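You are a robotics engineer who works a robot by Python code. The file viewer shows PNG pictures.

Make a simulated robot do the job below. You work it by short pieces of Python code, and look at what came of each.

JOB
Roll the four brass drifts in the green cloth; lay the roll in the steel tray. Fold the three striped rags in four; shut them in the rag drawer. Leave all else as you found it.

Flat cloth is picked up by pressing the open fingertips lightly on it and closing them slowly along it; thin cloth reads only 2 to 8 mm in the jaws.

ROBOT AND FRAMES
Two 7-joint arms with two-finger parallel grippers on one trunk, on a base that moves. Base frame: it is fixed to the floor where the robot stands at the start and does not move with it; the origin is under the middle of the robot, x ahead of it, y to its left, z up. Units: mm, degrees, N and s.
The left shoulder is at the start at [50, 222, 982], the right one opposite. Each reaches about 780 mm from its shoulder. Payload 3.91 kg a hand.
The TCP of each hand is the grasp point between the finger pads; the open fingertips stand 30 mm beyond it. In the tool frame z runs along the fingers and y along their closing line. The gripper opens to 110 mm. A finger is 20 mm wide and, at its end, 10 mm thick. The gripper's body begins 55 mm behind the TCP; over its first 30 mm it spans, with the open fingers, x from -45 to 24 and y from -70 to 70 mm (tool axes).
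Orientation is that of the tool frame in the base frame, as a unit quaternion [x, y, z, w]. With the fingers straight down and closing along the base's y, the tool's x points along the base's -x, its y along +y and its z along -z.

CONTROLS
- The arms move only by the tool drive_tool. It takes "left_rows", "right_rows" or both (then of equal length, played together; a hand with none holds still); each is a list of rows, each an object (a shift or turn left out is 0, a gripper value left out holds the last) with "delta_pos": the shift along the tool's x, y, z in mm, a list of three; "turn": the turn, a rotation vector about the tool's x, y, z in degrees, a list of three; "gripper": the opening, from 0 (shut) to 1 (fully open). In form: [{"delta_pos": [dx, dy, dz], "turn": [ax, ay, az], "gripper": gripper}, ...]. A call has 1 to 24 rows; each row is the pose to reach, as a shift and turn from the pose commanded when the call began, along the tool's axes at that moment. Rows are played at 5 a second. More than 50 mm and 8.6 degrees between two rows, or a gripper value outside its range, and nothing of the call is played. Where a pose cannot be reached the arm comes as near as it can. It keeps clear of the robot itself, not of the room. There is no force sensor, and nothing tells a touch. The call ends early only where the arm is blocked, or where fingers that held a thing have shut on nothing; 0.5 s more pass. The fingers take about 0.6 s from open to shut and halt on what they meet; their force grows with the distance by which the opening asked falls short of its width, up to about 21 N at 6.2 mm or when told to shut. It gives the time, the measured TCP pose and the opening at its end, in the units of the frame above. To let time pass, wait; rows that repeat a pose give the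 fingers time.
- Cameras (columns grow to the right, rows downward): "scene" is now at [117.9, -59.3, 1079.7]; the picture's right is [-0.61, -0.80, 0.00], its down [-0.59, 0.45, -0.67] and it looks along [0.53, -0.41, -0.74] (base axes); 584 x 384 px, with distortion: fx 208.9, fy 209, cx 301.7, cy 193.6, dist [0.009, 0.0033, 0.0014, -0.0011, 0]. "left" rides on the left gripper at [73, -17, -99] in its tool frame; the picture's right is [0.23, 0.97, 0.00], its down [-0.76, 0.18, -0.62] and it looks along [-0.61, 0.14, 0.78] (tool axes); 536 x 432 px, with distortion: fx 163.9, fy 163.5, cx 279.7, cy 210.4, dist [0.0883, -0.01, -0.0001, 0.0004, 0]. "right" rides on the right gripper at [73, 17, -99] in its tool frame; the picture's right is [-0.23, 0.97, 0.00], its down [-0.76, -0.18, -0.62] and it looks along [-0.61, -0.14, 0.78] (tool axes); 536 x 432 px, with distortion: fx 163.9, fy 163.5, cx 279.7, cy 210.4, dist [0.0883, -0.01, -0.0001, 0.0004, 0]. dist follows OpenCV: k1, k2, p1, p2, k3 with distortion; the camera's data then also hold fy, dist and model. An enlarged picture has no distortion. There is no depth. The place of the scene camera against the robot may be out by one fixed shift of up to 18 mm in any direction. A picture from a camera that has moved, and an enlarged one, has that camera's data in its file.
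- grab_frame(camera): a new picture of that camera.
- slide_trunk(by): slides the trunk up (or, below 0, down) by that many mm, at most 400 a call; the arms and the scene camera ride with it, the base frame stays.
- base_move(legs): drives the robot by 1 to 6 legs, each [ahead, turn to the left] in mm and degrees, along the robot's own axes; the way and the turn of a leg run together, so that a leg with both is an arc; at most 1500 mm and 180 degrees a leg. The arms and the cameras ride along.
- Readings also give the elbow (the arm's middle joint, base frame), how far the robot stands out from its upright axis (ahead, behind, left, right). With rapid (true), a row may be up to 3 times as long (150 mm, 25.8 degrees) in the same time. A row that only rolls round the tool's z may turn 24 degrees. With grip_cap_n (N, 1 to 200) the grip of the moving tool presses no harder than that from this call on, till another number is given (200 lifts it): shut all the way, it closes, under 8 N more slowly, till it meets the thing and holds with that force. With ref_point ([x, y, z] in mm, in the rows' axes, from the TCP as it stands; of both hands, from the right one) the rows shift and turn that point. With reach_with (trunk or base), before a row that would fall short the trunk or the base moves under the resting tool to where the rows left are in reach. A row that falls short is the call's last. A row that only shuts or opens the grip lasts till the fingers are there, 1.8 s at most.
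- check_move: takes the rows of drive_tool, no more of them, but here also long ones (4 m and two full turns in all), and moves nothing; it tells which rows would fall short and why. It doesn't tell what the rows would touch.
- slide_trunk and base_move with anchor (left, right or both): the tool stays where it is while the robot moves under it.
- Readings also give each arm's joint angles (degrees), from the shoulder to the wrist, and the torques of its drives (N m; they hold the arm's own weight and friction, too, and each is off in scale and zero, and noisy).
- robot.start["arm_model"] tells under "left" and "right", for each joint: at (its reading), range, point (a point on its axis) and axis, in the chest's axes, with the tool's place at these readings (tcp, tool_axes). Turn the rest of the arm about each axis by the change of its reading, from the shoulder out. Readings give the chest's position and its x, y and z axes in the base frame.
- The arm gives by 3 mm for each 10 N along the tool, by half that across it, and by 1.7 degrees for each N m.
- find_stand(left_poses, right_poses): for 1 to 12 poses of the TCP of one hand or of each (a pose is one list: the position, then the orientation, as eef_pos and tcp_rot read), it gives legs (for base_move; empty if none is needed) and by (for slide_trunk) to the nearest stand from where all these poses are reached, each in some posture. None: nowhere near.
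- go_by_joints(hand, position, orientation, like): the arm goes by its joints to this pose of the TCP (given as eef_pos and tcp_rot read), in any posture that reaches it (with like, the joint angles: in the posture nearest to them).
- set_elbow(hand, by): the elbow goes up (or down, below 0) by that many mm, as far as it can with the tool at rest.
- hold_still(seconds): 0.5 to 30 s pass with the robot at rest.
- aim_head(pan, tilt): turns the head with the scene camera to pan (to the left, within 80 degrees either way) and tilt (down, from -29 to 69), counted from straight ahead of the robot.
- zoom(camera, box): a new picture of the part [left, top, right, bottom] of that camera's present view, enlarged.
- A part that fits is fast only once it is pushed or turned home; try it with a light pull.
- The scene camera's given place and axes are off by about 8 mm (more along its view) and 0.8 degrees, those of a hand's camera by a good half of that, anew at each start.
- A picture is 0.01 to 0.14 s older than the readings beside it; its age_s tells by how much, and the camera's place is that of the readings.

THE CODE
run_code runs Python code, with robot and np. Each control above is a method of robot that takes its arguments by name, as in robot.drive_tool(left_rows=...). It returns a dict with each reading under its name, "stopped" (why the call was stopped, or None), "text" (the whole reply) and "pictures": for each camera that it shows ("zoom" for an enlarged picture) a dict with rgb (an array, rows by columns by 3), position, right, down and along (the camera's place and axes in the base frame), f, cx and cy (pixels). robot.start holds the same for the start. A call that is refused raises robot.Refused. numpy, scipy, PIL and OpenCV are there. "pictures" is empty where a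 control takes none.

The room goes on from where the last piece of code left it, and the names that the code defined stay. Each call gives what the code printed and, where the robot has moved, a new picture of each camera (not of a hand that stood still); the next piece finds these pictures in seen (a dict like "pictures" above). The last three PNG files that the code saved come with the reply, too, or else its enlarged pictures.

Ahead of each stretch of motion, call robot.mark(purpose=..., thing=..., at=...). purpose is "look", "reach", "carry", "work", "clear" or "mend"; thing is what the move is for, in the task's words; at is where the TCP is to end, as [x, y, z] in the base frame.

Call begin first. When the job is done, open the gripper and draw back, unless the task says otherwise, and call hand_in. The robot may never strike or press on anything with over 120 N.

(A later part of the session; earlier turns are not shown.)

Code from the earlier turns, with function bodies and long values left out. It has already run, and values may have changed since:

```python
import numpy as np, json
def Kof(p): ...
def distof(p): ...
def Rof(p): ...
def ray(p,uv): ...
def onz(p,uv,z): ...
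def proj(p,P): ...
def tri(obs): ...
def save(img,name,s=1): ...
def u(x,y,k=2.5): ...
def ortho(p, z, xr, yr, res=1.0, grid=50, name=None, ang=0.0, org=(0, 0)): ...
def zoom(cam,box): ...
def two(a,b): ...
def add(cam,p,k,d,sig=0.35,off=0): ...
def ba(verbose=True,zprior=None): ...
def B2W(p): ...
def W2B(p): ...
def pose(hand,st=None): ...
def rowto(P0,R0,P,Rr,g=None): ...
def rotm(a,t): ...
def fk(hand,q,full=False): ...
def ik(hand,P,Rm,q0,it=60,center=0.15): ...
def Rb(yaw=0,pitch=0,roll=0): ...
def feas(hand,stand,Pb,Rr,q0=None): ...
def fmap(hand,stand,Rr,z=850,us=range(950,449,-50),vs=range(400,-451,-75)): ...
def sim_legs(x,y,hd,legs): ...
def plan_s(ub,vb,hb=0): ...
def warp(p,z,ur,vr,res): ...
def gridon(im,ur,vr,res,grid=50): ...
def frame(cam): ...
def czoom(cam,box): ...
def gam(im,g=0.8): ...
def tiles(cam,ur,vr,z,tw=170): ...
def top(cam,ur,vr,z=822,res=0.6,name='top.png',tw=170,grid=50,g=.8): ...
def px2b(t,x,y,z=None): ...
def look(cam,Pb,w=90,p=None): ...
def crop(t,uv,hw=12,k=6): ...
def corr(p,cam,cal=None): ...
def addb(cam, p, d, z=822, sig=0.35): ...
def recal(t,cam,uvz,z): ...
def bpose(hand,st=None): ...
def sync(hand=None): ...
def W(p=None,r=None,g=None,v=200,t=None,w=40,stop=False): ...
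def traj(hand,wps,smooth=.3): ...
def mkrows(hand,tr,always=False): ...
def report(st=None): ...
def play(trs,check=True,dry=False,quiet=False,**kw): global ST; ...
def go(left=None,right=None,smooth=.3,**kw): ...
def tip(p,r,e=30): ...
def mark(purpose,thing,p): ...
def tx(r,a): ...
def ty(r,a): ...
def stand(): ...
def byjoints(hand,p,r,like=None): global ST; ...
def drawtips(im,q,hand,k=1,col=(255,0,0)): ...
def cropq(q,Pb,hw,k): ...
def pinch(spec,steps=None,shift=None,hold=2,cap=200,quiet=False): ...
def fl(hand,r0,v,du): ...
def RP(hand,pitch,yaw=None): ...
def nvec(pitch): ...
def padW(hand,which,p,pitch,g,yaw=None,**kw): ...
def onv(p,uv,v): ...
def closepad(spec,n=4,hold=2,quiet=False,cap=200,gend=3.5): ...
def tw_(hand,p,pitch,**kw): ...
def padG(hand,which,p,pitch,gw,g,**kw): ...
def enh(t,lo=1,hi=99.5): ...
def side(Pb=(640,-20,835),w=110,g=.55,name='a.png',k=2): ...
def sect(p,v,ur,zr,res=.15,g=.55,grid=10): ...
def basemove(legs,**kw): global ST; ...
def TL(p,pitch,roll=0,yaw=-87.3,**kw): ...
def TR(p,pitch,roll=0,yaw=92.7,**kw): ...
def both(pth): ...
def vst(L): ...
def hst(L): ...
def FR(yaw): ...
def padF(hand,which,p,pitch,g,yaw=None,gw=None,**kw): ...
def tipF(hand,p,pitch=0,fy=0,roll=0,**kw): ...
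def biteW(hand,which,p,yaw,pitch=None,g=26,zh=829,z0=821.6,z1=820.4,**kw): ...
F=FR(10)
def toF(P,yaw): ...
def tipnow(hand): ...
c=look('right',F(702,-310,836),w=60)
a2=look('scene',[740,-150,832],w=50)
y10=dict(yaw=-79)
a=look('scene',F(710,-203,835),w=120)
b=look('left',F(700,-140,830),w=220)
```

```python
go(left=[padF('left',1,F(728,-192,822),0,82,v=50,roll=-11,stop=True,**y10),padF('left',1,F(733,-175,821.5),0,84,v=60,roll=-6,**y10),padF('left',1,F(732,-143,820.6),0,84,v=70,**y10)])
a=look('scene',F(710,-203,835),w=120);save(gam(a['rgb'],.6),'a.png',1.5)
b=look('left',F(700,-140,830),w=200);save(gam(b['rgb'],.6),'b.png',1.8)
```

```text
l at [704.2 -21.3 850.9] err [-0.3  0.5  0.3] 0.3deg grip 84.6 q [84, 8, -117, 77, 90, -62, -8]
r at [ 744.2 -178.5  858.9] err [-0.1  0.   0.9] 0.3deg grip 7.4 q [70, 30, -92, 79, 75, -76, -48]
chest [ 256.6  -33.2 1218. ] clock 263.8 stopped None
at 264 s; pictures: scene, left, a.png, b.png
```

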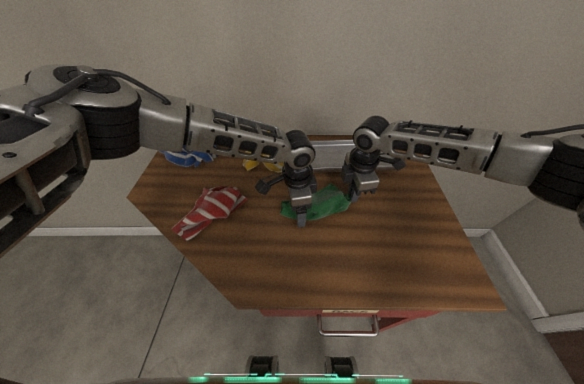

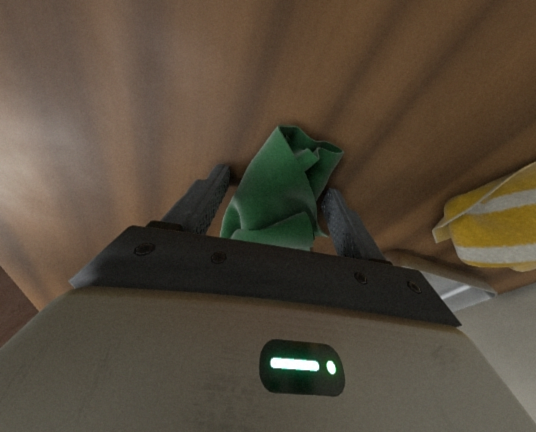

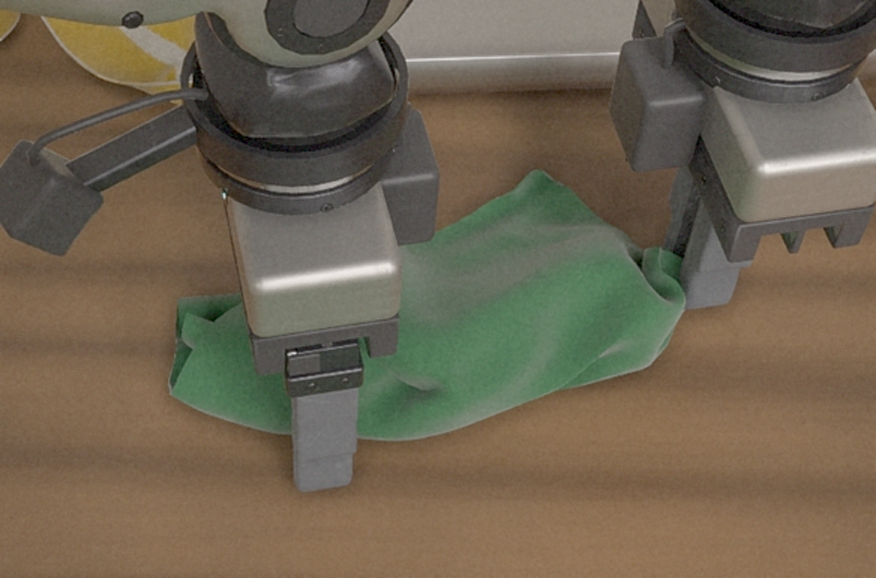

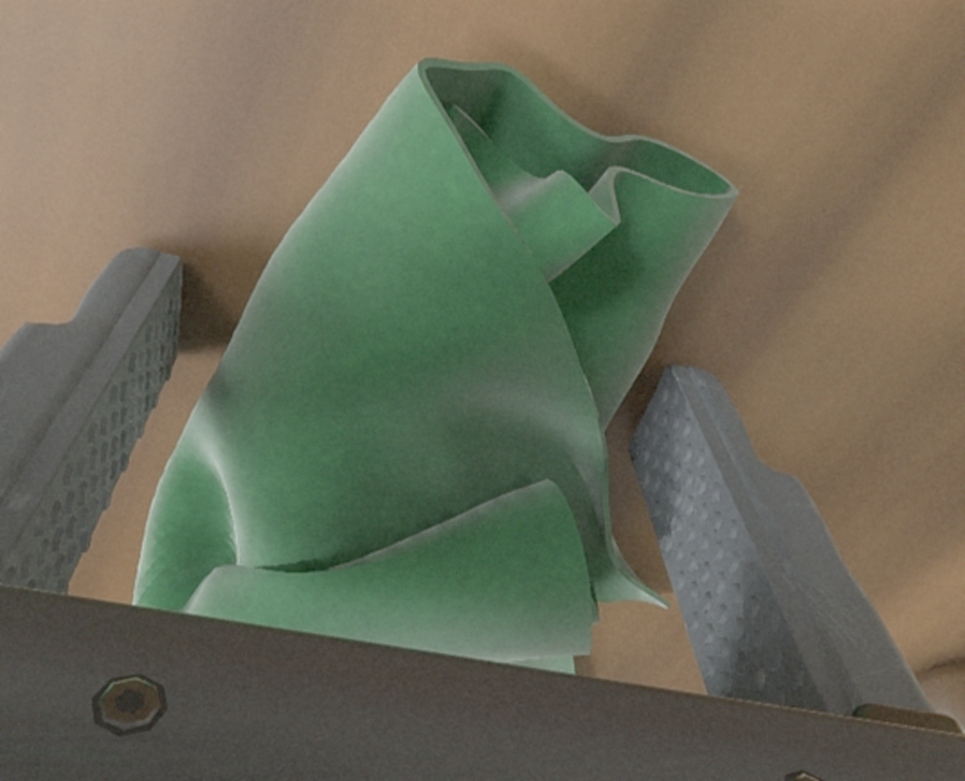

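```python
for nm,(x,y) in dict(root=(420,65),e1=(500,210),e2=(548,280),e3=(590,380),e4=(605,440),e5=(610,540),cor=(668,607),far=(737,192),fw=(665,318),fw2=(605,425),n1=(275,255),n2=(200,410),n3=(140,560)).items():
    print(nm,[np.round(toF(W2B(onz(b,[[x/1.8,y/1.8]],z)[0]),10)[:2],1).tolist() for z in (820,828,836,844,852)])
```

```text
root [[677.1, -97.1], [676.8, -95.6], [676.4, -94.0], [676.1, -92.5], [675.8, -90.9]]
e1 [[694.5, -114.3], [693.1, -111.7], [691.7, -109.0], [690.2, -106.4], [688.8, -103.8]]
e2 [[705.9, -123.6], [703.8, -120.4], [701.6, -117.2], [699.5, -114.0], [697.3, -110.8]]
e3 [[719.9, -140.2], [716.9, -136.0], [713.9, -131.7], [710.9, -127.5], [707.8, -123.2]]
e4 [[727.7, -152.1], [724.2, -147.1], [720.7, -142.1], [717.1, -137.1], [713.6, -132.1]]
e5 [[738.6, -176.3], [734.4, -169.8], [730.2, -163.2], [726.0, -156.7], [721.8, -150.2]]
cor [[759.4, -192.3], [753.9, -184.8], [748.4, -177.3], [742.9, -169.8], [737.4, -162.2]]
far [[729.6, -102.4], [726.0, -100.5], [722.4, -98.6], [718.7, -96.7], [715.1, -94.9]]
fw [[727.9, -125.3], [724.4, -122.0], [720.9, -118.6], [717.3, -115.3], [713.8, -112.0]]
fw2 [[726.4, -148.8], [722.9, -144.0], [719.5, -139.3], [716.1, -134.5], [712.6, -129.7]]
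n1 [[660.9, -130.6], [661.6, -127.0], [662.3, -123.3], [663.0, -119.7], [663.6, -116.0]]
n2 [[651.4, -164.5], [652.7, -158.7], [654.0, -152.9], [655.3, -147.2], [656.5, -141.4]]
n3 [[642.0, -207.0], [643.9, -198.6], [645.7, -190.1], [647.6, -181.7], [649.5, -173.2]]
at 264 s; pictures: none, as the robot has not moved
```

```python
go(left=[tipF('left',F(692,-140,820.4),0,11,g=70,t=.4,stop=True),tipF('left',F(693,-140,820.4),0,11,g=0,t=2.0,stop=True),W(t=.4,stop=True)],grip_cap_n=200)
a=look('scene',F(710,-203,835),w=120);save(gam(a['rgb'],.6),'a.png',1.5)
b=look('left',F(695,-130,835),w=160);save(gam(b['rgb'],.6),'b.png',1.8)
```

```text
l at [706.3 -17.5 849.9] err [-0.4  0.  -0.5] 0.3deg grip 42.5 q [84, 8, -116, 77, 90, -62, -9]
r at [ 744.1 -178.5  858.9] err [-0.2 -0.   0.9] 0.3deg grip 7.4 q [70, 30, -92, 79, 75, -76, -48]
chest [ 256.6  -33.2 1218. ] clock 267.7 stopped None
at 268 s; pictures: scene, left, a.png, b.png
```

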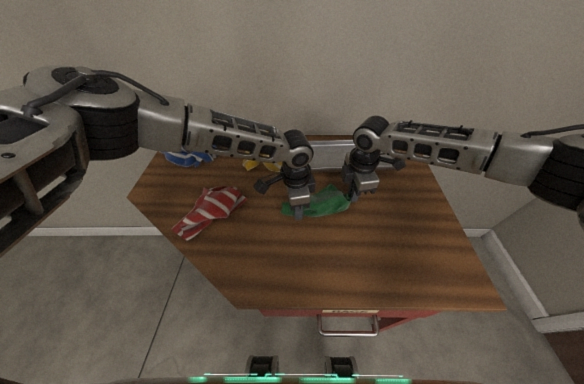

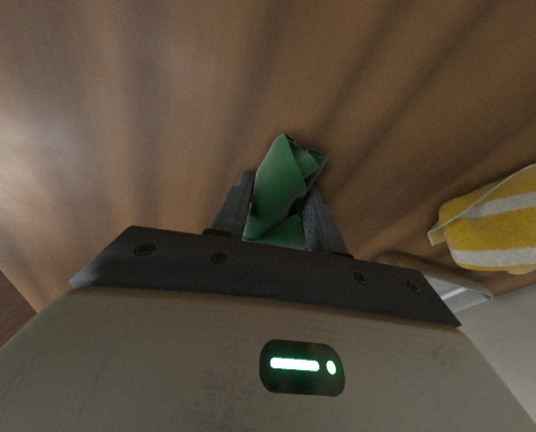

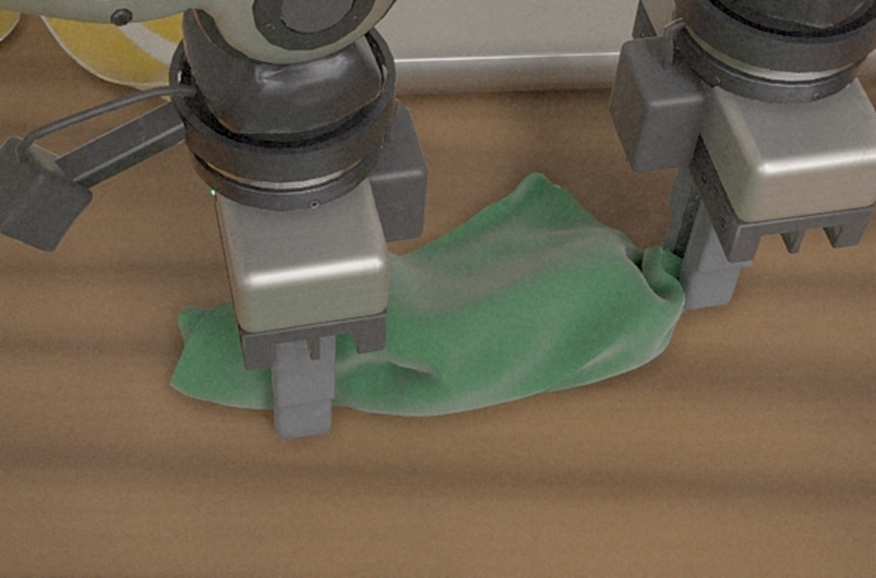

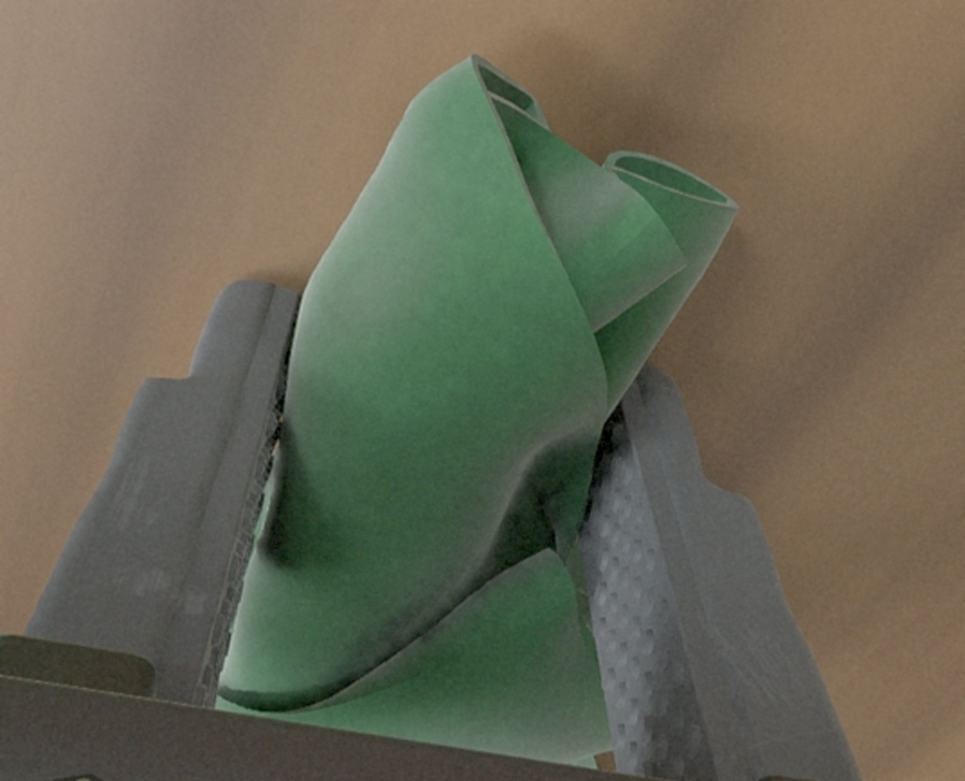

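```python
mark('carry','the roll',F(693,-140,878))
go(left=[tipF('left',F(693,-140,821),0,11,t=.6),tipF('left',F(693,-140,848),0,11,t=1.0)],right=[tipF('right',F(701,-299,848),0,10,t=.6),tipF('right',F(701,-297,876),0,10,t=1.0)])
a=look('scene',F(710,-203,850),w=120);save(gam(a['rgb'],.6),'a.png',1.5)
b=look('left',F(695,-130,850),w=160);save(gam(b['rgb'],.6),'b.png',1.6)
c=look('right',F(702,-298,865),w=150);save(gam(c['rgb'],.5),'c.png',1.5)
```

```text
l at [706.8 -17.7 877.1] err [ 0.  -0.2 -0.9] 0.2deg grip 19.1 q [87, 10, -116, 80, 92, -64, -8]
r at [ 741.6 -170.8  905.2] err [-0.3 -0.  -0.8] 0.2deg grip 7.4 q [74, 31, -90, 84, 77, -81, -45]
chest [ 257.1  -33.3 1218. ] clock 270.2 stopped None
at 271 s; pictures: scene, right, left, a.png, b.png, c.png
```

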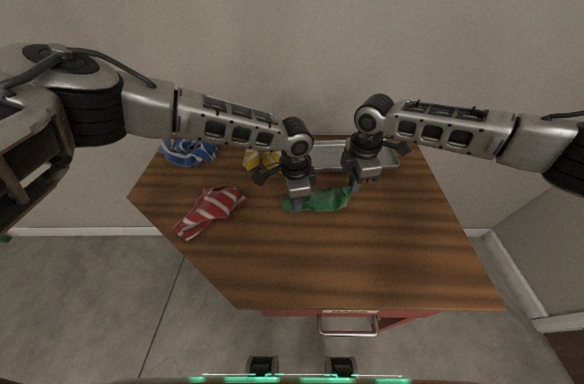

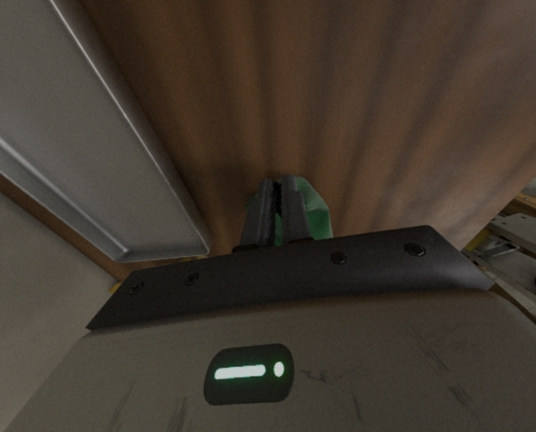

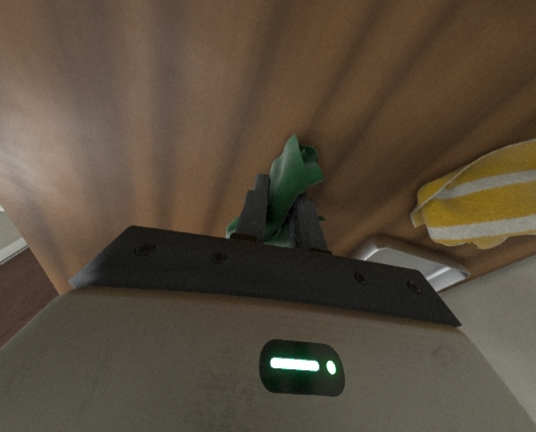

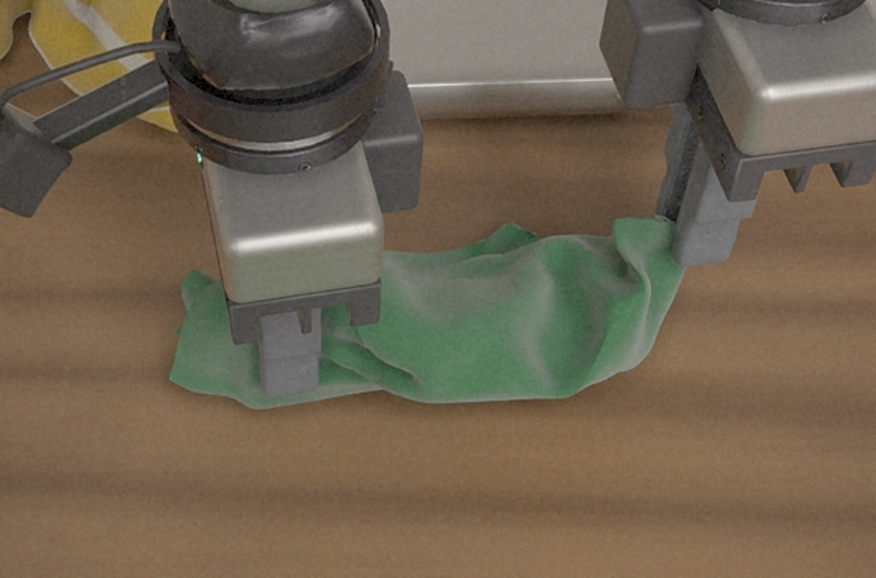

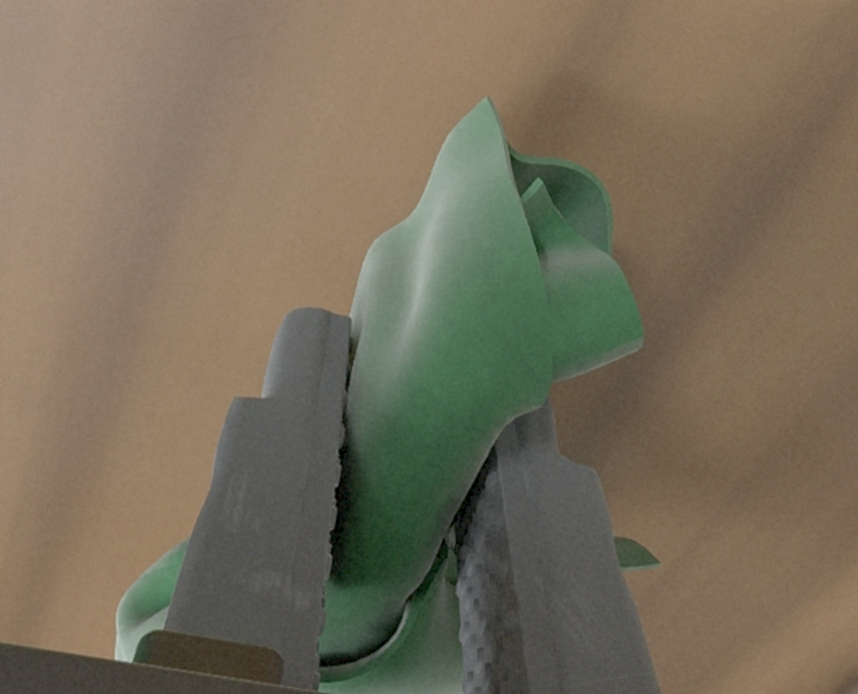

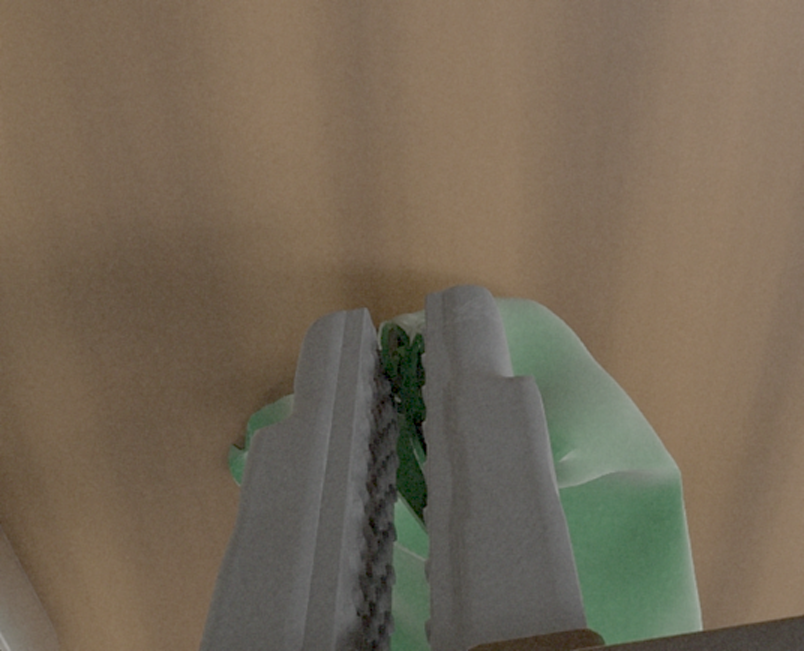

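```python
a_prev=a
mark('carry','the roll',F(693,-140,908))
go(left=[tipF('left',F(693,-140,878),0,11,t=.9)],right=[tipF('right',F(701,-297,903),0,10,t=.9)])
a=look('scene',F(710,-203,850),w=120);save(gam(a['rgb'],.6),'a.png',1.5)
b=look('left',F(695,-130,875),w=160);save(gam(b['rgb'],.6),'b.png',1.6)
c=look('right',F(702,-298,892),w=150);save(gam(c['rgb'],.5),'c.png',1.5)
```

```text
l at [706.8 -17.6 908.1] err [-0.  -0.1  0.1] 0.2deg grip 19.1 q [90, 11, -114, 83, 94, -67, -8]
r at [ 742.3 -170.6  932.9] err [ 0.3  0.2 -0.1] 0.1deg grip 0.0 q [78, 32, -90, 86, 80, -83, -44]
chest [ 257.1  -33.3 1217.2] clock 272.9 stopped None
at 273 s; pictures: scene, right, left, a.png, b.png, c.png
```

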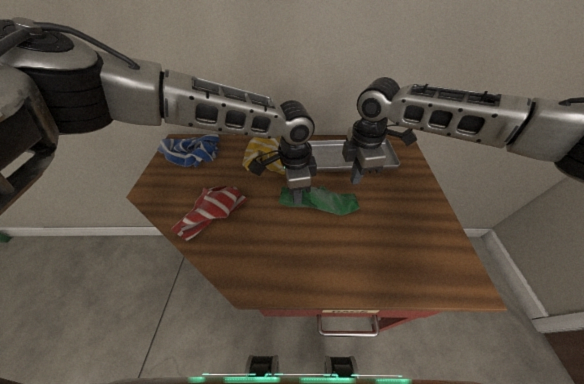

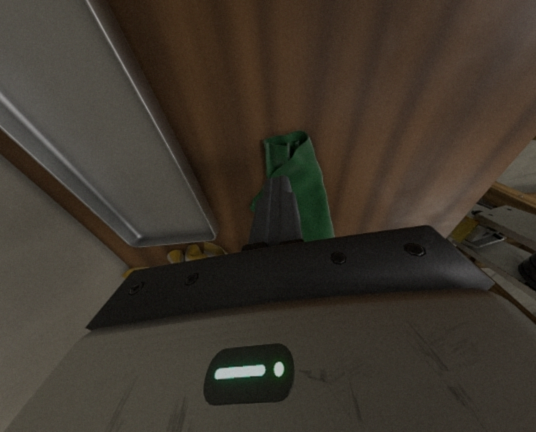

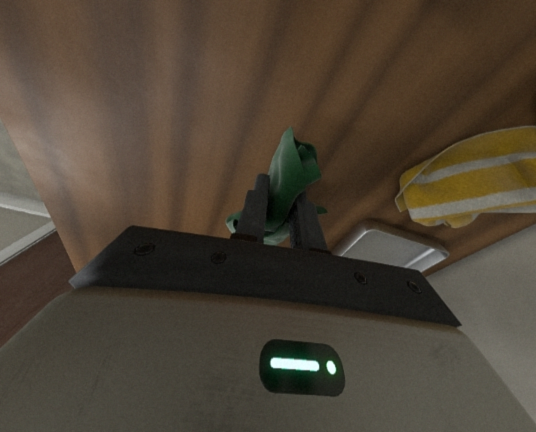

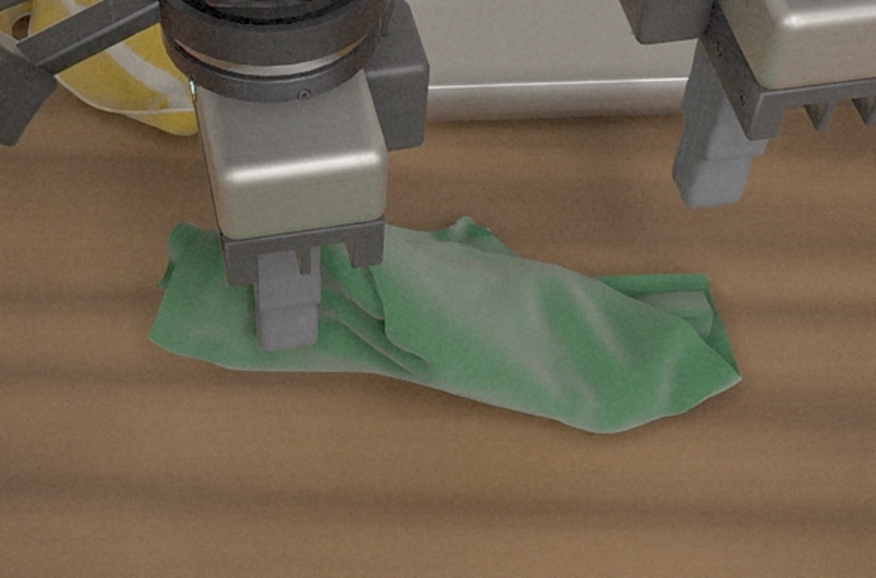

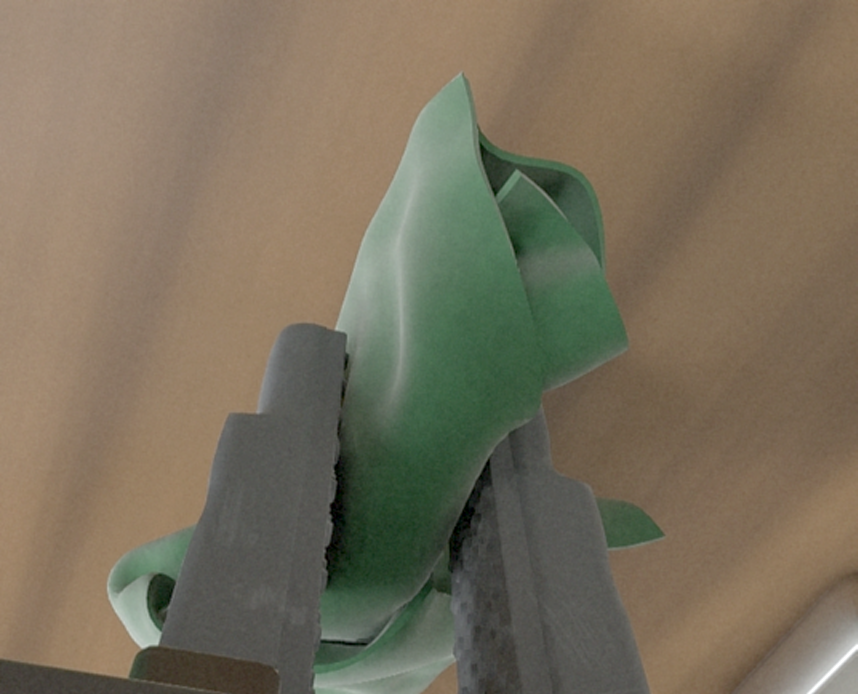

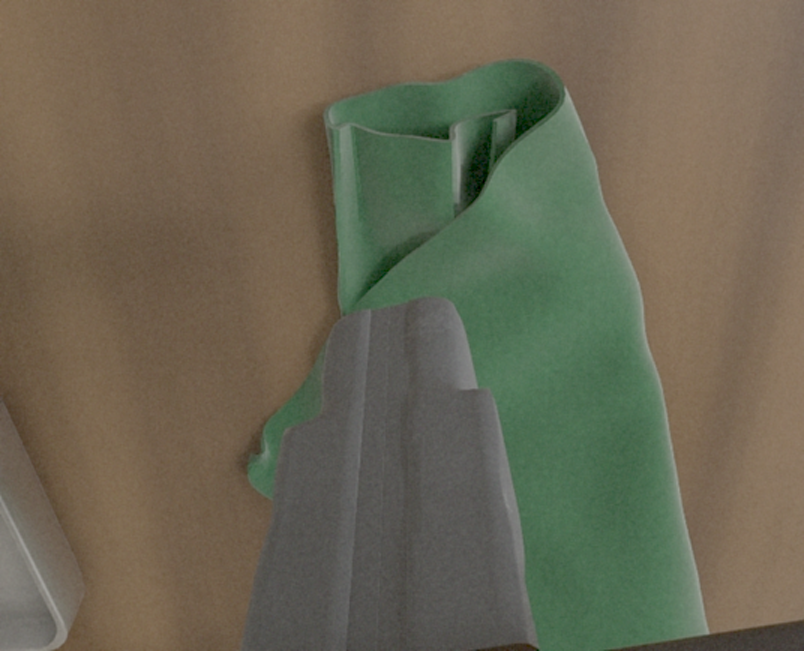

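```python
for nm,(x,y) in dict(near=(560,80),far=(328,112),cross=(345,312),n2=(640,300),n3=(690,530),cor=(250,465)).items():
    print(nm,[np.round(toF(W2B(onz(c,[[x/1.5,y/1.5]],z)[0]),10)[:2],1).tolist() for z in (822,830,838,846)])
mark('mend','the roll',F(690,-295,885))
go(left=[tipF('left',F(693,-140,851),0,11,t=1.0)],right=[tipF('right',F(690,-300,862),0,10,g=84,t=1.0)])
t=top('scene',(620,860),(-240,100),z=826,res=.35,name='a.png',g=.6,grid=25)
c=look('right',F(695,-285,830),w=150);save(gam(c['rgb'],.5),'c.png',1.8)
```

```text
near [[664.2, -310.8], [664.9, -312.9], [665.7, -315.1], [666.4, -317.2]]
far [[714.8, -316.0], [713.6, -317.9], [712.4, -319.9], [711.2, -321.8]]
cross [[724.5, -268.4], [722.9, -272.2], [721.4, -276.0], [719.8, -279.8]]
n2 [[651.4, -254.6], [652.6, -258.9], [653.9, -263.2], [655.1, -267.5]]
n3 [[642.5, -174.3], [644.1, -181.7], [645.7, -189.1], [647.3, -196.6]]
cor [[764.3, -228.2], [761.2, -233.5], [758.1, -238.8], [755.0, -244.2]]
l at [707.1 -17.1 881. ] err [ 0.4  0.4 -0. ] 0.2deg grip 19.1 q [87, 10, -115, 80, 92, -65, -8]
r at [ 731.4 -175.6  891.8] err [-0.2  0.  -0.2] 0.3deg grip 83.9 q [73, 32, -91, 87, 76, -79, -44]
chest [ 256.9  -33.1 1217.3] clock 274.8 stopped None
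at 276 s; pictures: scene, right, left, a.png, c.png
```

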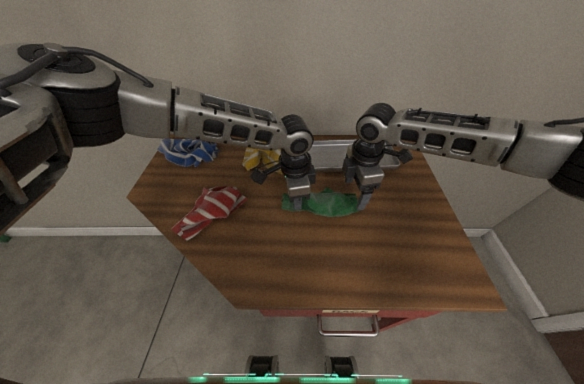

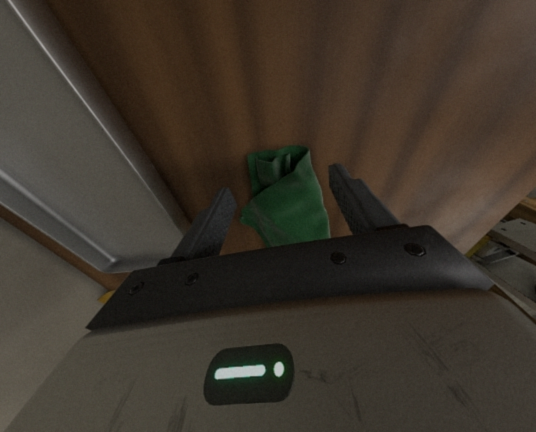

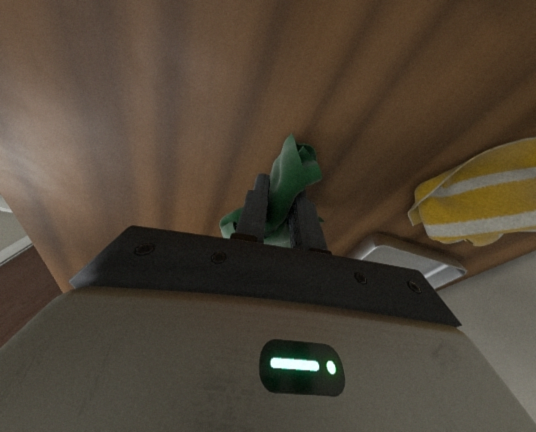

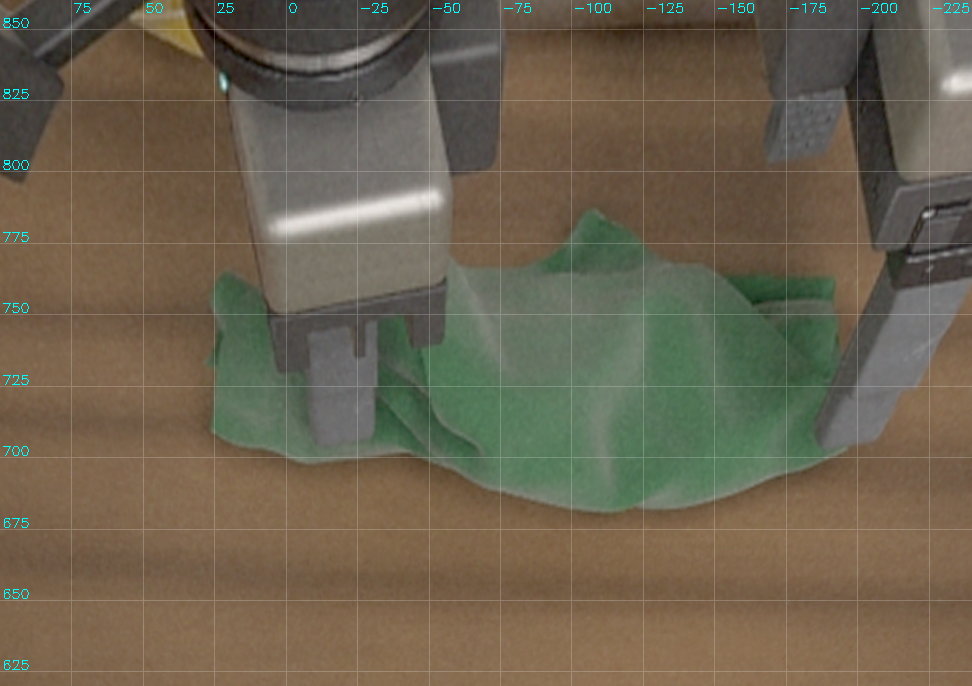

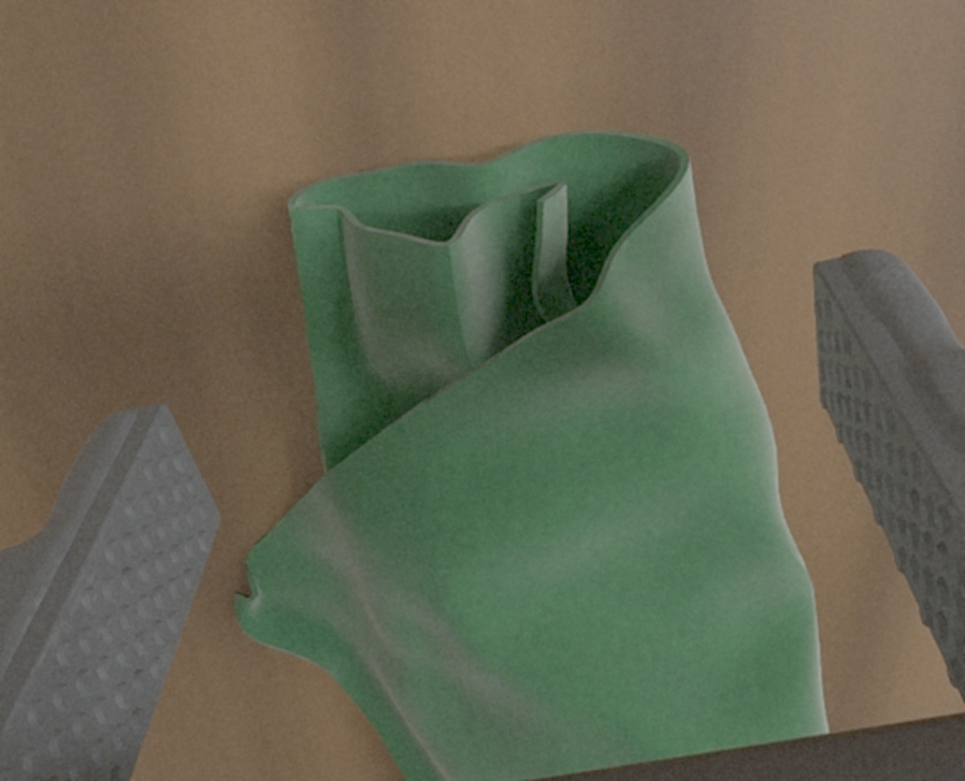

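```python
for nm,(x,y) in dict(near=(688,155),n1=(712,285),n2=(768,415),n3=(810,580),far=(292,205),cross=(327,468),e1=(470,370),e2=(590,297),e3=(250,555),cor=(238,600),bump=(400,385)).items():
    print(nm,[np.round(toF(W2B(onz(c,[[x/1.8,y/1.8]],z)[0]),10)[:2],1).tolist() for z in (822,830,838,846,854)])
for nm,(x,y) in dict(cross=(750,300),far=(835,278),cor=(595,212),n=(600,510),n2=(690,505),n3=(845,452),e=(705,266)).items():
    print('S',nm,[np.round(toF(px2b(t,x,y,z),10)[:2],1).tolist() for z in (822,830,838,846,854)])
```

```text
near [[656.8, -311.7], [657.6, -314.5], [658.3, -317.3], [659.1, -320.1], [659.8, -322.9]]
n1 [[655.6, -289.9], [656.4, -293.8], [657.2, -297.6], [658.0, -301.4], [658.9, -305.3]]
n2 [[648.6, -263.1], [649.8, -268.2], [650.9, -273.3], [652.1, -278.4], [653.2, -283.6]]
n3 [[643.5, -222.8], [644.9, -229.9], [646.3, -237.0], [647.7, -244.0], [649.1, -251.1]]
far [[718.0, -318.3], [715.8, -320.8], [713.6, -323.3], [711.4, -325.7], [709.2, -328.2]]
cross [[728.7, -270.4], [726.0, -275.2], [723.3, -280.0], [720.6, -284.8], [717.9, -289.5]]
e1 [[698.0, -284.0], [696.8, -288.1], [695.6, -292.2], [694.4, -296.3], [693.1, -300.4]]
e2 [[675.4, -292.5], [675.3, -296.2], [675.2, -299.9], [675.0, -303.6], [674.9, -307.3]]
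e3 [[750.1, -254.6], [746.3, -260.1], [742.6, -265.6], [738.9, -271.2], [735.1, -276.7]]
cor [[756.7, -244.2], [752.7, -250.3], [748.6, -256.3], [744.5, -262.3], [740.5, -268.4]]
bump [[710.7, -283.9], [708.8, -288.1], [707.0, -292.2], [705.1, -296.3], [703.3, -300.4]]
S cross [[718.2, -292.7], [712.4, -289.5], [706.6, -286.3], [700.8, -283.2], [694.9, -280.0]]
S far [[720.7, -323.6], [714.8, -319.9], [708.9, -316.2], [703.1, -312.5], [697.2, -308.8]]
S cor [[758.3, -244.3], [751.8, -241.9], [745.4, -239.5], [738.9, -237.1], [732.4, -234.7]]
S n [[654.4, -227.7], [649.7, -225.6], [644.9, -223.5], [640.1, -221.3], [635.3, -219.2]]
S n2 [[650.7, -259.3], [645.9, -256.7], [641.2, -254.0], [636.5, -251.4], [631.8, -248.7]]
S n3 [[659.6, -316.4], [654.7, -312.9], [649.9, -309.3], [645.0, -305.7], [640.1, -302.1]]
S e [[732.8, -279.2], [726.7, -276.2], [720.7, -273.2], [714.6, -270.3], [708.6, -267.3]]
at 276 s; pictures: none, as the robot has not moved
```

```python
yr=dict(yaw=99)
mark('reach','the roll',F(688,-268,851))
go(right=[padF('right',1,F(731,-308,835),0,88,v=90,**yr),padF('right',1,F(731,-303,820.8),0,88,v=60,**yr),padF('right',1,F(731,-275,821.2),0,88,v=55,roll=5,**yr),padF('right',1,F(731,-248,822.2),0,90,v=50,roll=13,stop=True,**yr),padF('right',1,F(734,-268,820.7),0,90,v=50,**yr)])
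a=look('scene',F(710,-203,835),w=120);save(gam(a['rgb'],.6),'a.png',1.5)
c=look('right',F(695,-280,830),w=200);save(gam(c['rgb'],.5),'c.png',1.8)
```

```text
l at [707.1 -17.2 881.1] err [0.3 0.3 0.1] 0.0deg grip 19.1 q [87, 10, -115, 80, 91, -64, -8]
r at [ 725.  -143.2  850.6] err [ 0.1  0.3 -0.1] 0.3deg grip 90.9 q [69, 26, -93, 82, 73, -75, -40]
chest [ 257.   -33.2 1217.6] clock 279.4 stopped None
at 281 s; pictures: scene, right, a.png, c.png
```

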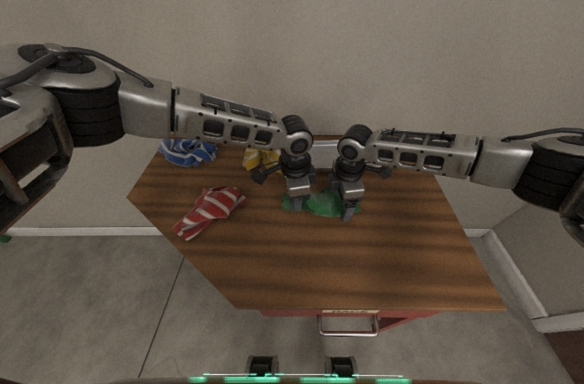

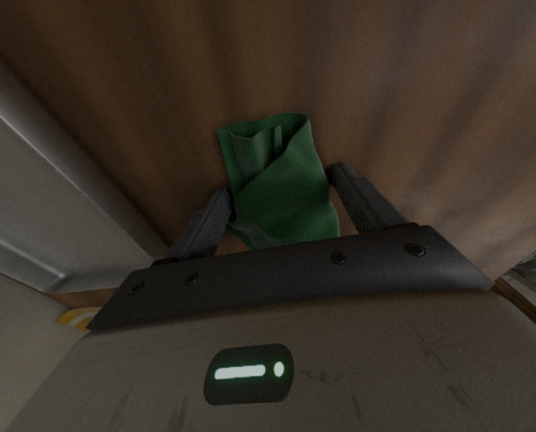

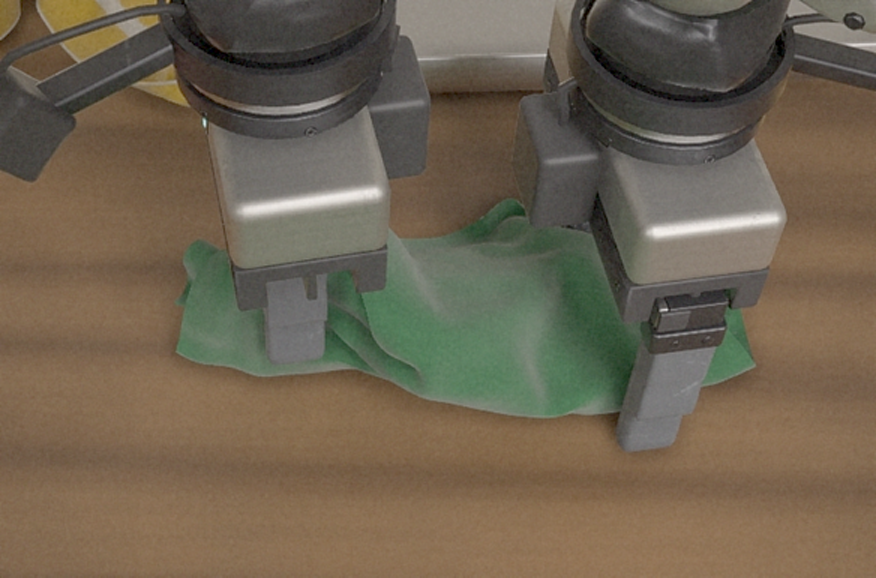

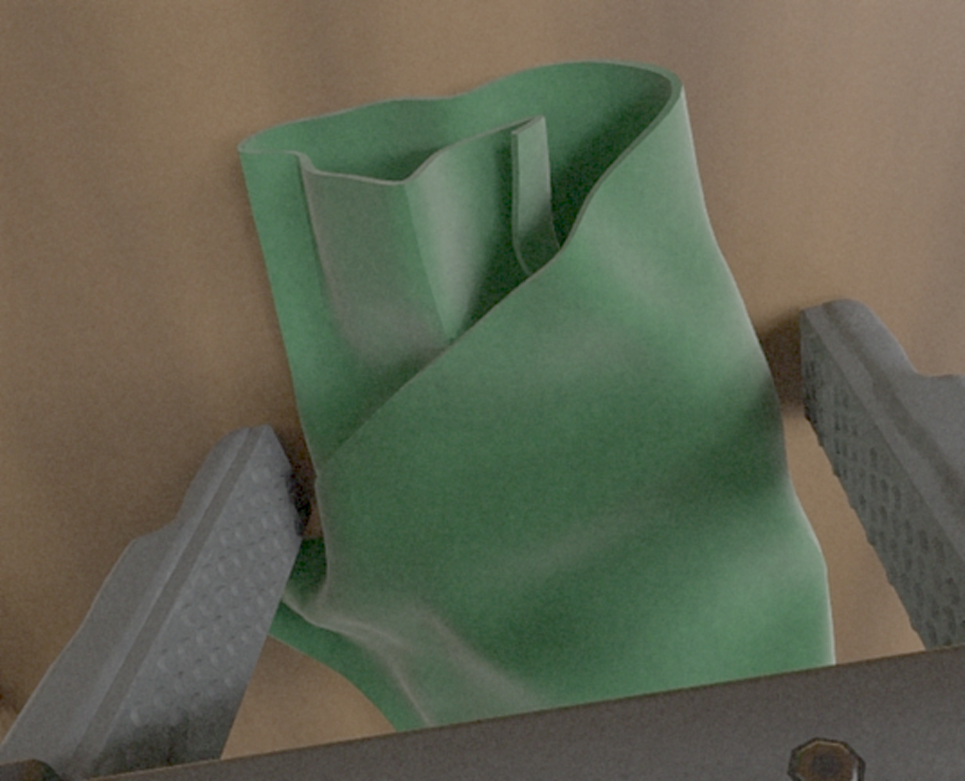

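```python
go(right=[tipF('right',F(691,-267,820.5),0,9,g=76,t=.4,stop=True),tipF('right',F(697,-267,820.5),0,9,g=0,t=2.0,stop=True),W(t=.4,stop=True)],grip_cap_n=200)
a=look('scene',F(710,-203,835),w=120);save(gam(a['rgb'],.6),'a.png',1.5)
c=look('right',F(697,-275,835),w=180);save(gam(c['rgb'],.5),'c.png',1.8)
```

```text
l at [707.  -17.3 881.2] err [0.2 0.2 0.2] 0.3deg grip 19.1 q [87, 10, -115, 80, 92, -64, -8]
r at [ 733.1 -142.5  850.9] err [ 0.3 -0.6  0.4] 0.2deg grip 34.7 q [69, 25, -93, 80, 74, -76, -42]
chest [ 256.8  -33.2 1217.7] clock 288.8 stopped None
at 290 s; pictures: scene, right, a.png, c.png
```

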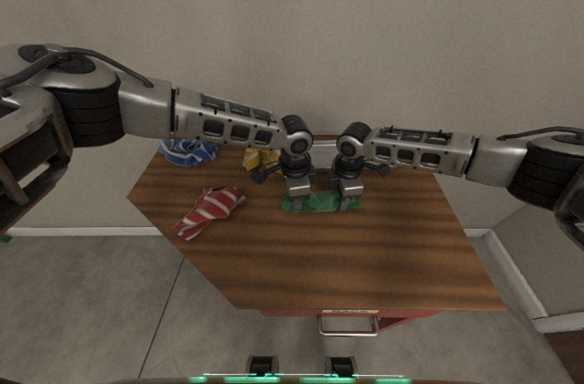

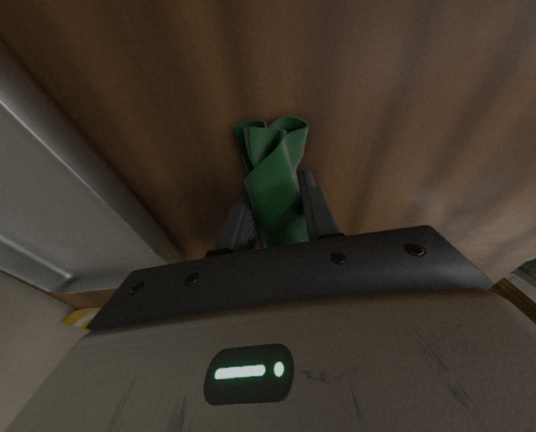

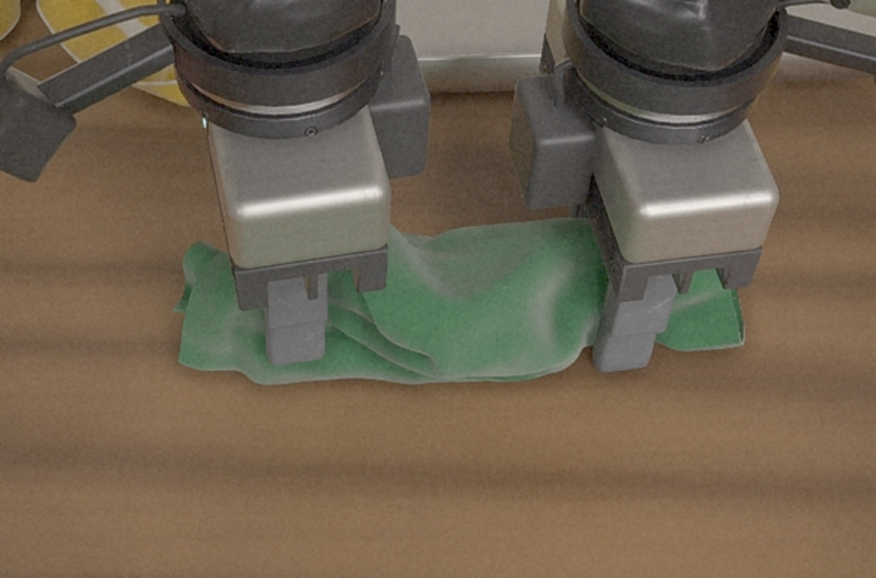

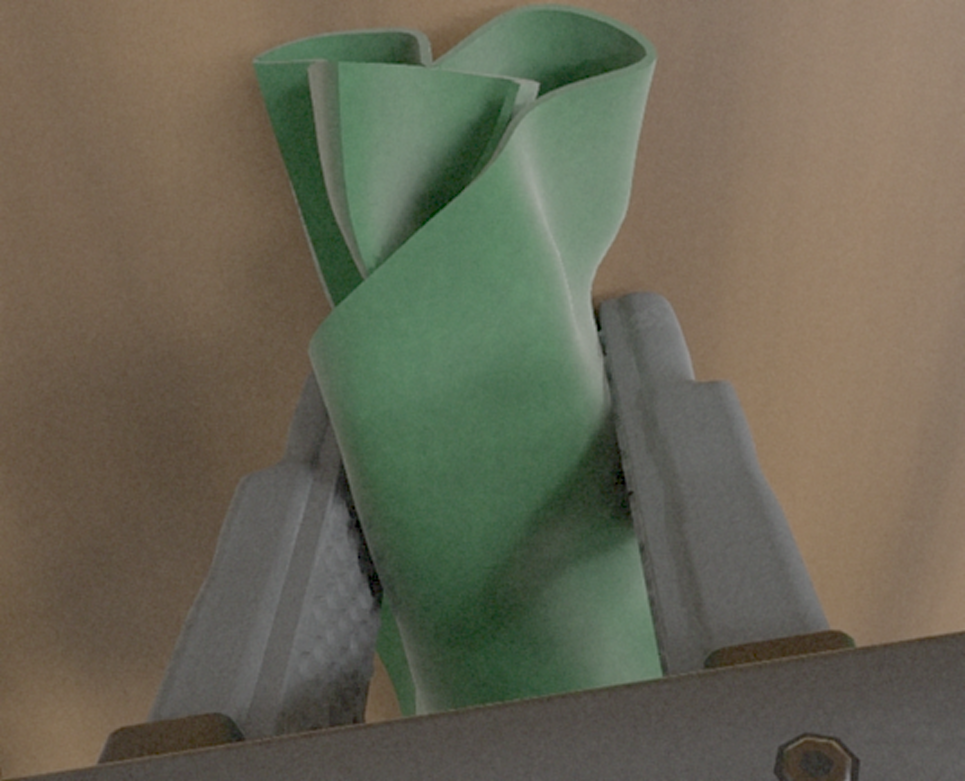

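```python
def two_(cu,cv,z,pitch,fy,rl,t,dz=0,hw=63.5):
    d=np.array([-np.sin(np.radians(fy)),np.cos(np.radians(fy)),0]);c_=np.array([cu,cv,z],float)
    return tipF('left',c_+hw*d,pitch,fy,roll=rl,t=t),tipF('right',c_-hw*d+[0,0,dz],pitch,fy,t=t)
cen=(F(693,-140,0)+F(697,-267,0))/2;print(cen)
P=[two_(cen[0],cen[1],890,0,11.5,0,.6),two_(790,-115,905,18,7,-4,.8),two_(880,-155,902,36,3.5,-9,.8),two_(925,-164,880,43,2.7,-11,.6),two_(925,-164,852,43,2.7,-11,.6),two_(916,-164,842,43,2.7,-11,.5)]
go(left=[p[0] for p in P],right=[p[1] for p in P],dry=True)
mark('carry','the roll',F(693,-140,910))
go(left=[tipF('left',F(693,-140,851),0,11,t=.7),tipF('left',F(693,-140,880),0,11,t=.8)],right=[tipF('right',F(697,-267,843),0,9,t=.7),tipF('right',F(697,-267,874),0,9,t=.8)])
a=look('scene',F(710,-203,850),w=120);save(gam(a['rgb'],.6),'a.png',1.5)
```

```text
[719.8 -79.7   0. ]
21 rows: every row is in reach
l at [707.3 -17.5 910.3] err [0.5 0.1 0.3] 0.0deg grip 18.7 q [91, 11, -114, 83, 94, -67, -8]
r at [ 732.8 -142.5  904.3] err [-0.  -0.6  0.3] 0.5deg grip 21.1 q [74, 28, -90, 86, 76, -82, -40]
chest [ 257.2  -33.4 1216.9] clock 296.4 stopped None
at 297 s; pictures: scene, right, left, a.png
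```

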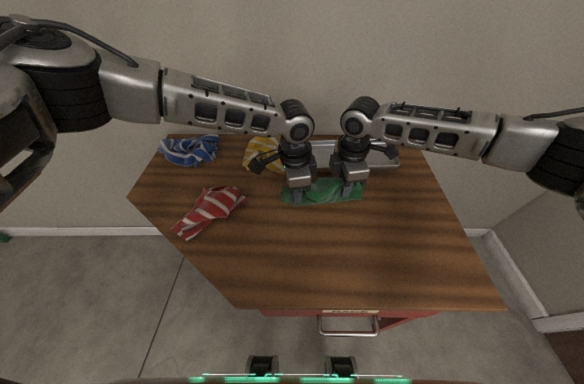

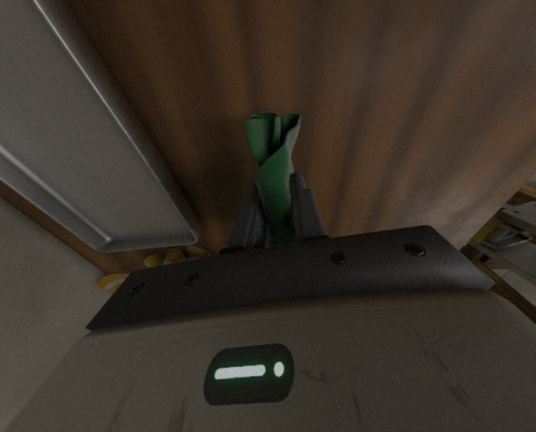

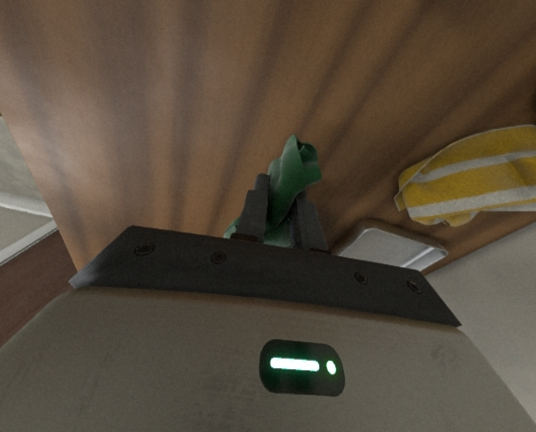

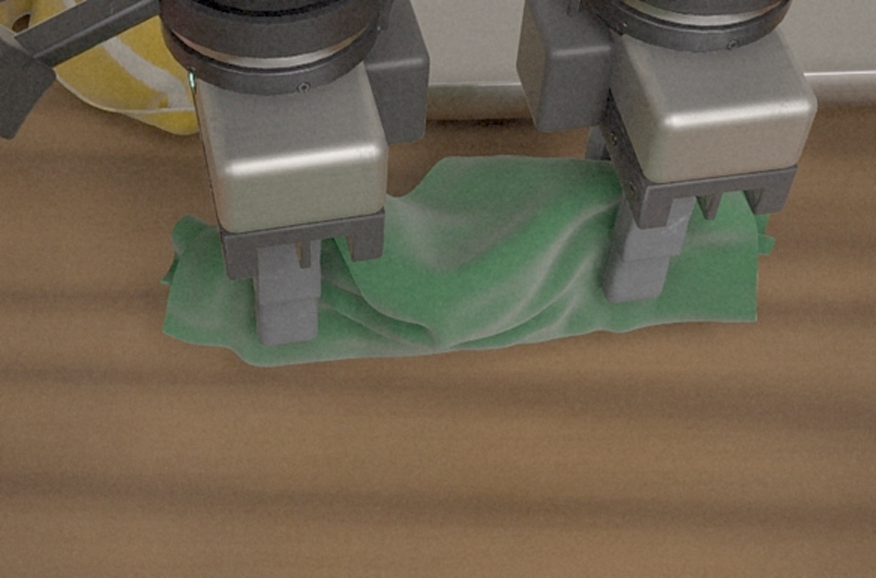

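```python
P=[two_(745,-92,900,7,10,-1,.6,-3),two_(805,-122,908,21,6.5,-5,.7,-3),two_(885,-157,903,37,3.5,-9,.8,-3),two_(925,-164,882,43,2.7,-11,.7,-2),two_(925,-164,853,43,2.7,-11,.8,-2)]
mark('carry','the roll',[905,-100,875])
go(left=[p[0] for p in P],right=[p[1] for p in P])
a=look('scene',[915,-170,845],w=120);save(gam(a['rgb'],.6),'a.png',1.5)
b=look('left',[922,-85,845],w=200);save(gam(b['rgb'],.6),'b.png',1.6)
c=look('right',[928,-245,845],w=200);save(gam(c['rgb'],.5),'c.png',1.6)
```

```text
l at [901.2 -97.2 873.8] err [-0.2  0.1 -0.7] 0.1deg grip 19.1 q [75, -14, -120, 33, 58, -36, -3]
r at [ 907.7 -228.   873.7] err [0.1 0.4 0.8] 0.2deg grip 21.1 q [66, 30, -90, 65, 38, -40, -33]
chest [ 257.3  -33.3 1217.7] clock 301.8 stopped None
at 302 s; pictures: scene, right, left, a.png, b.png, c.png
```

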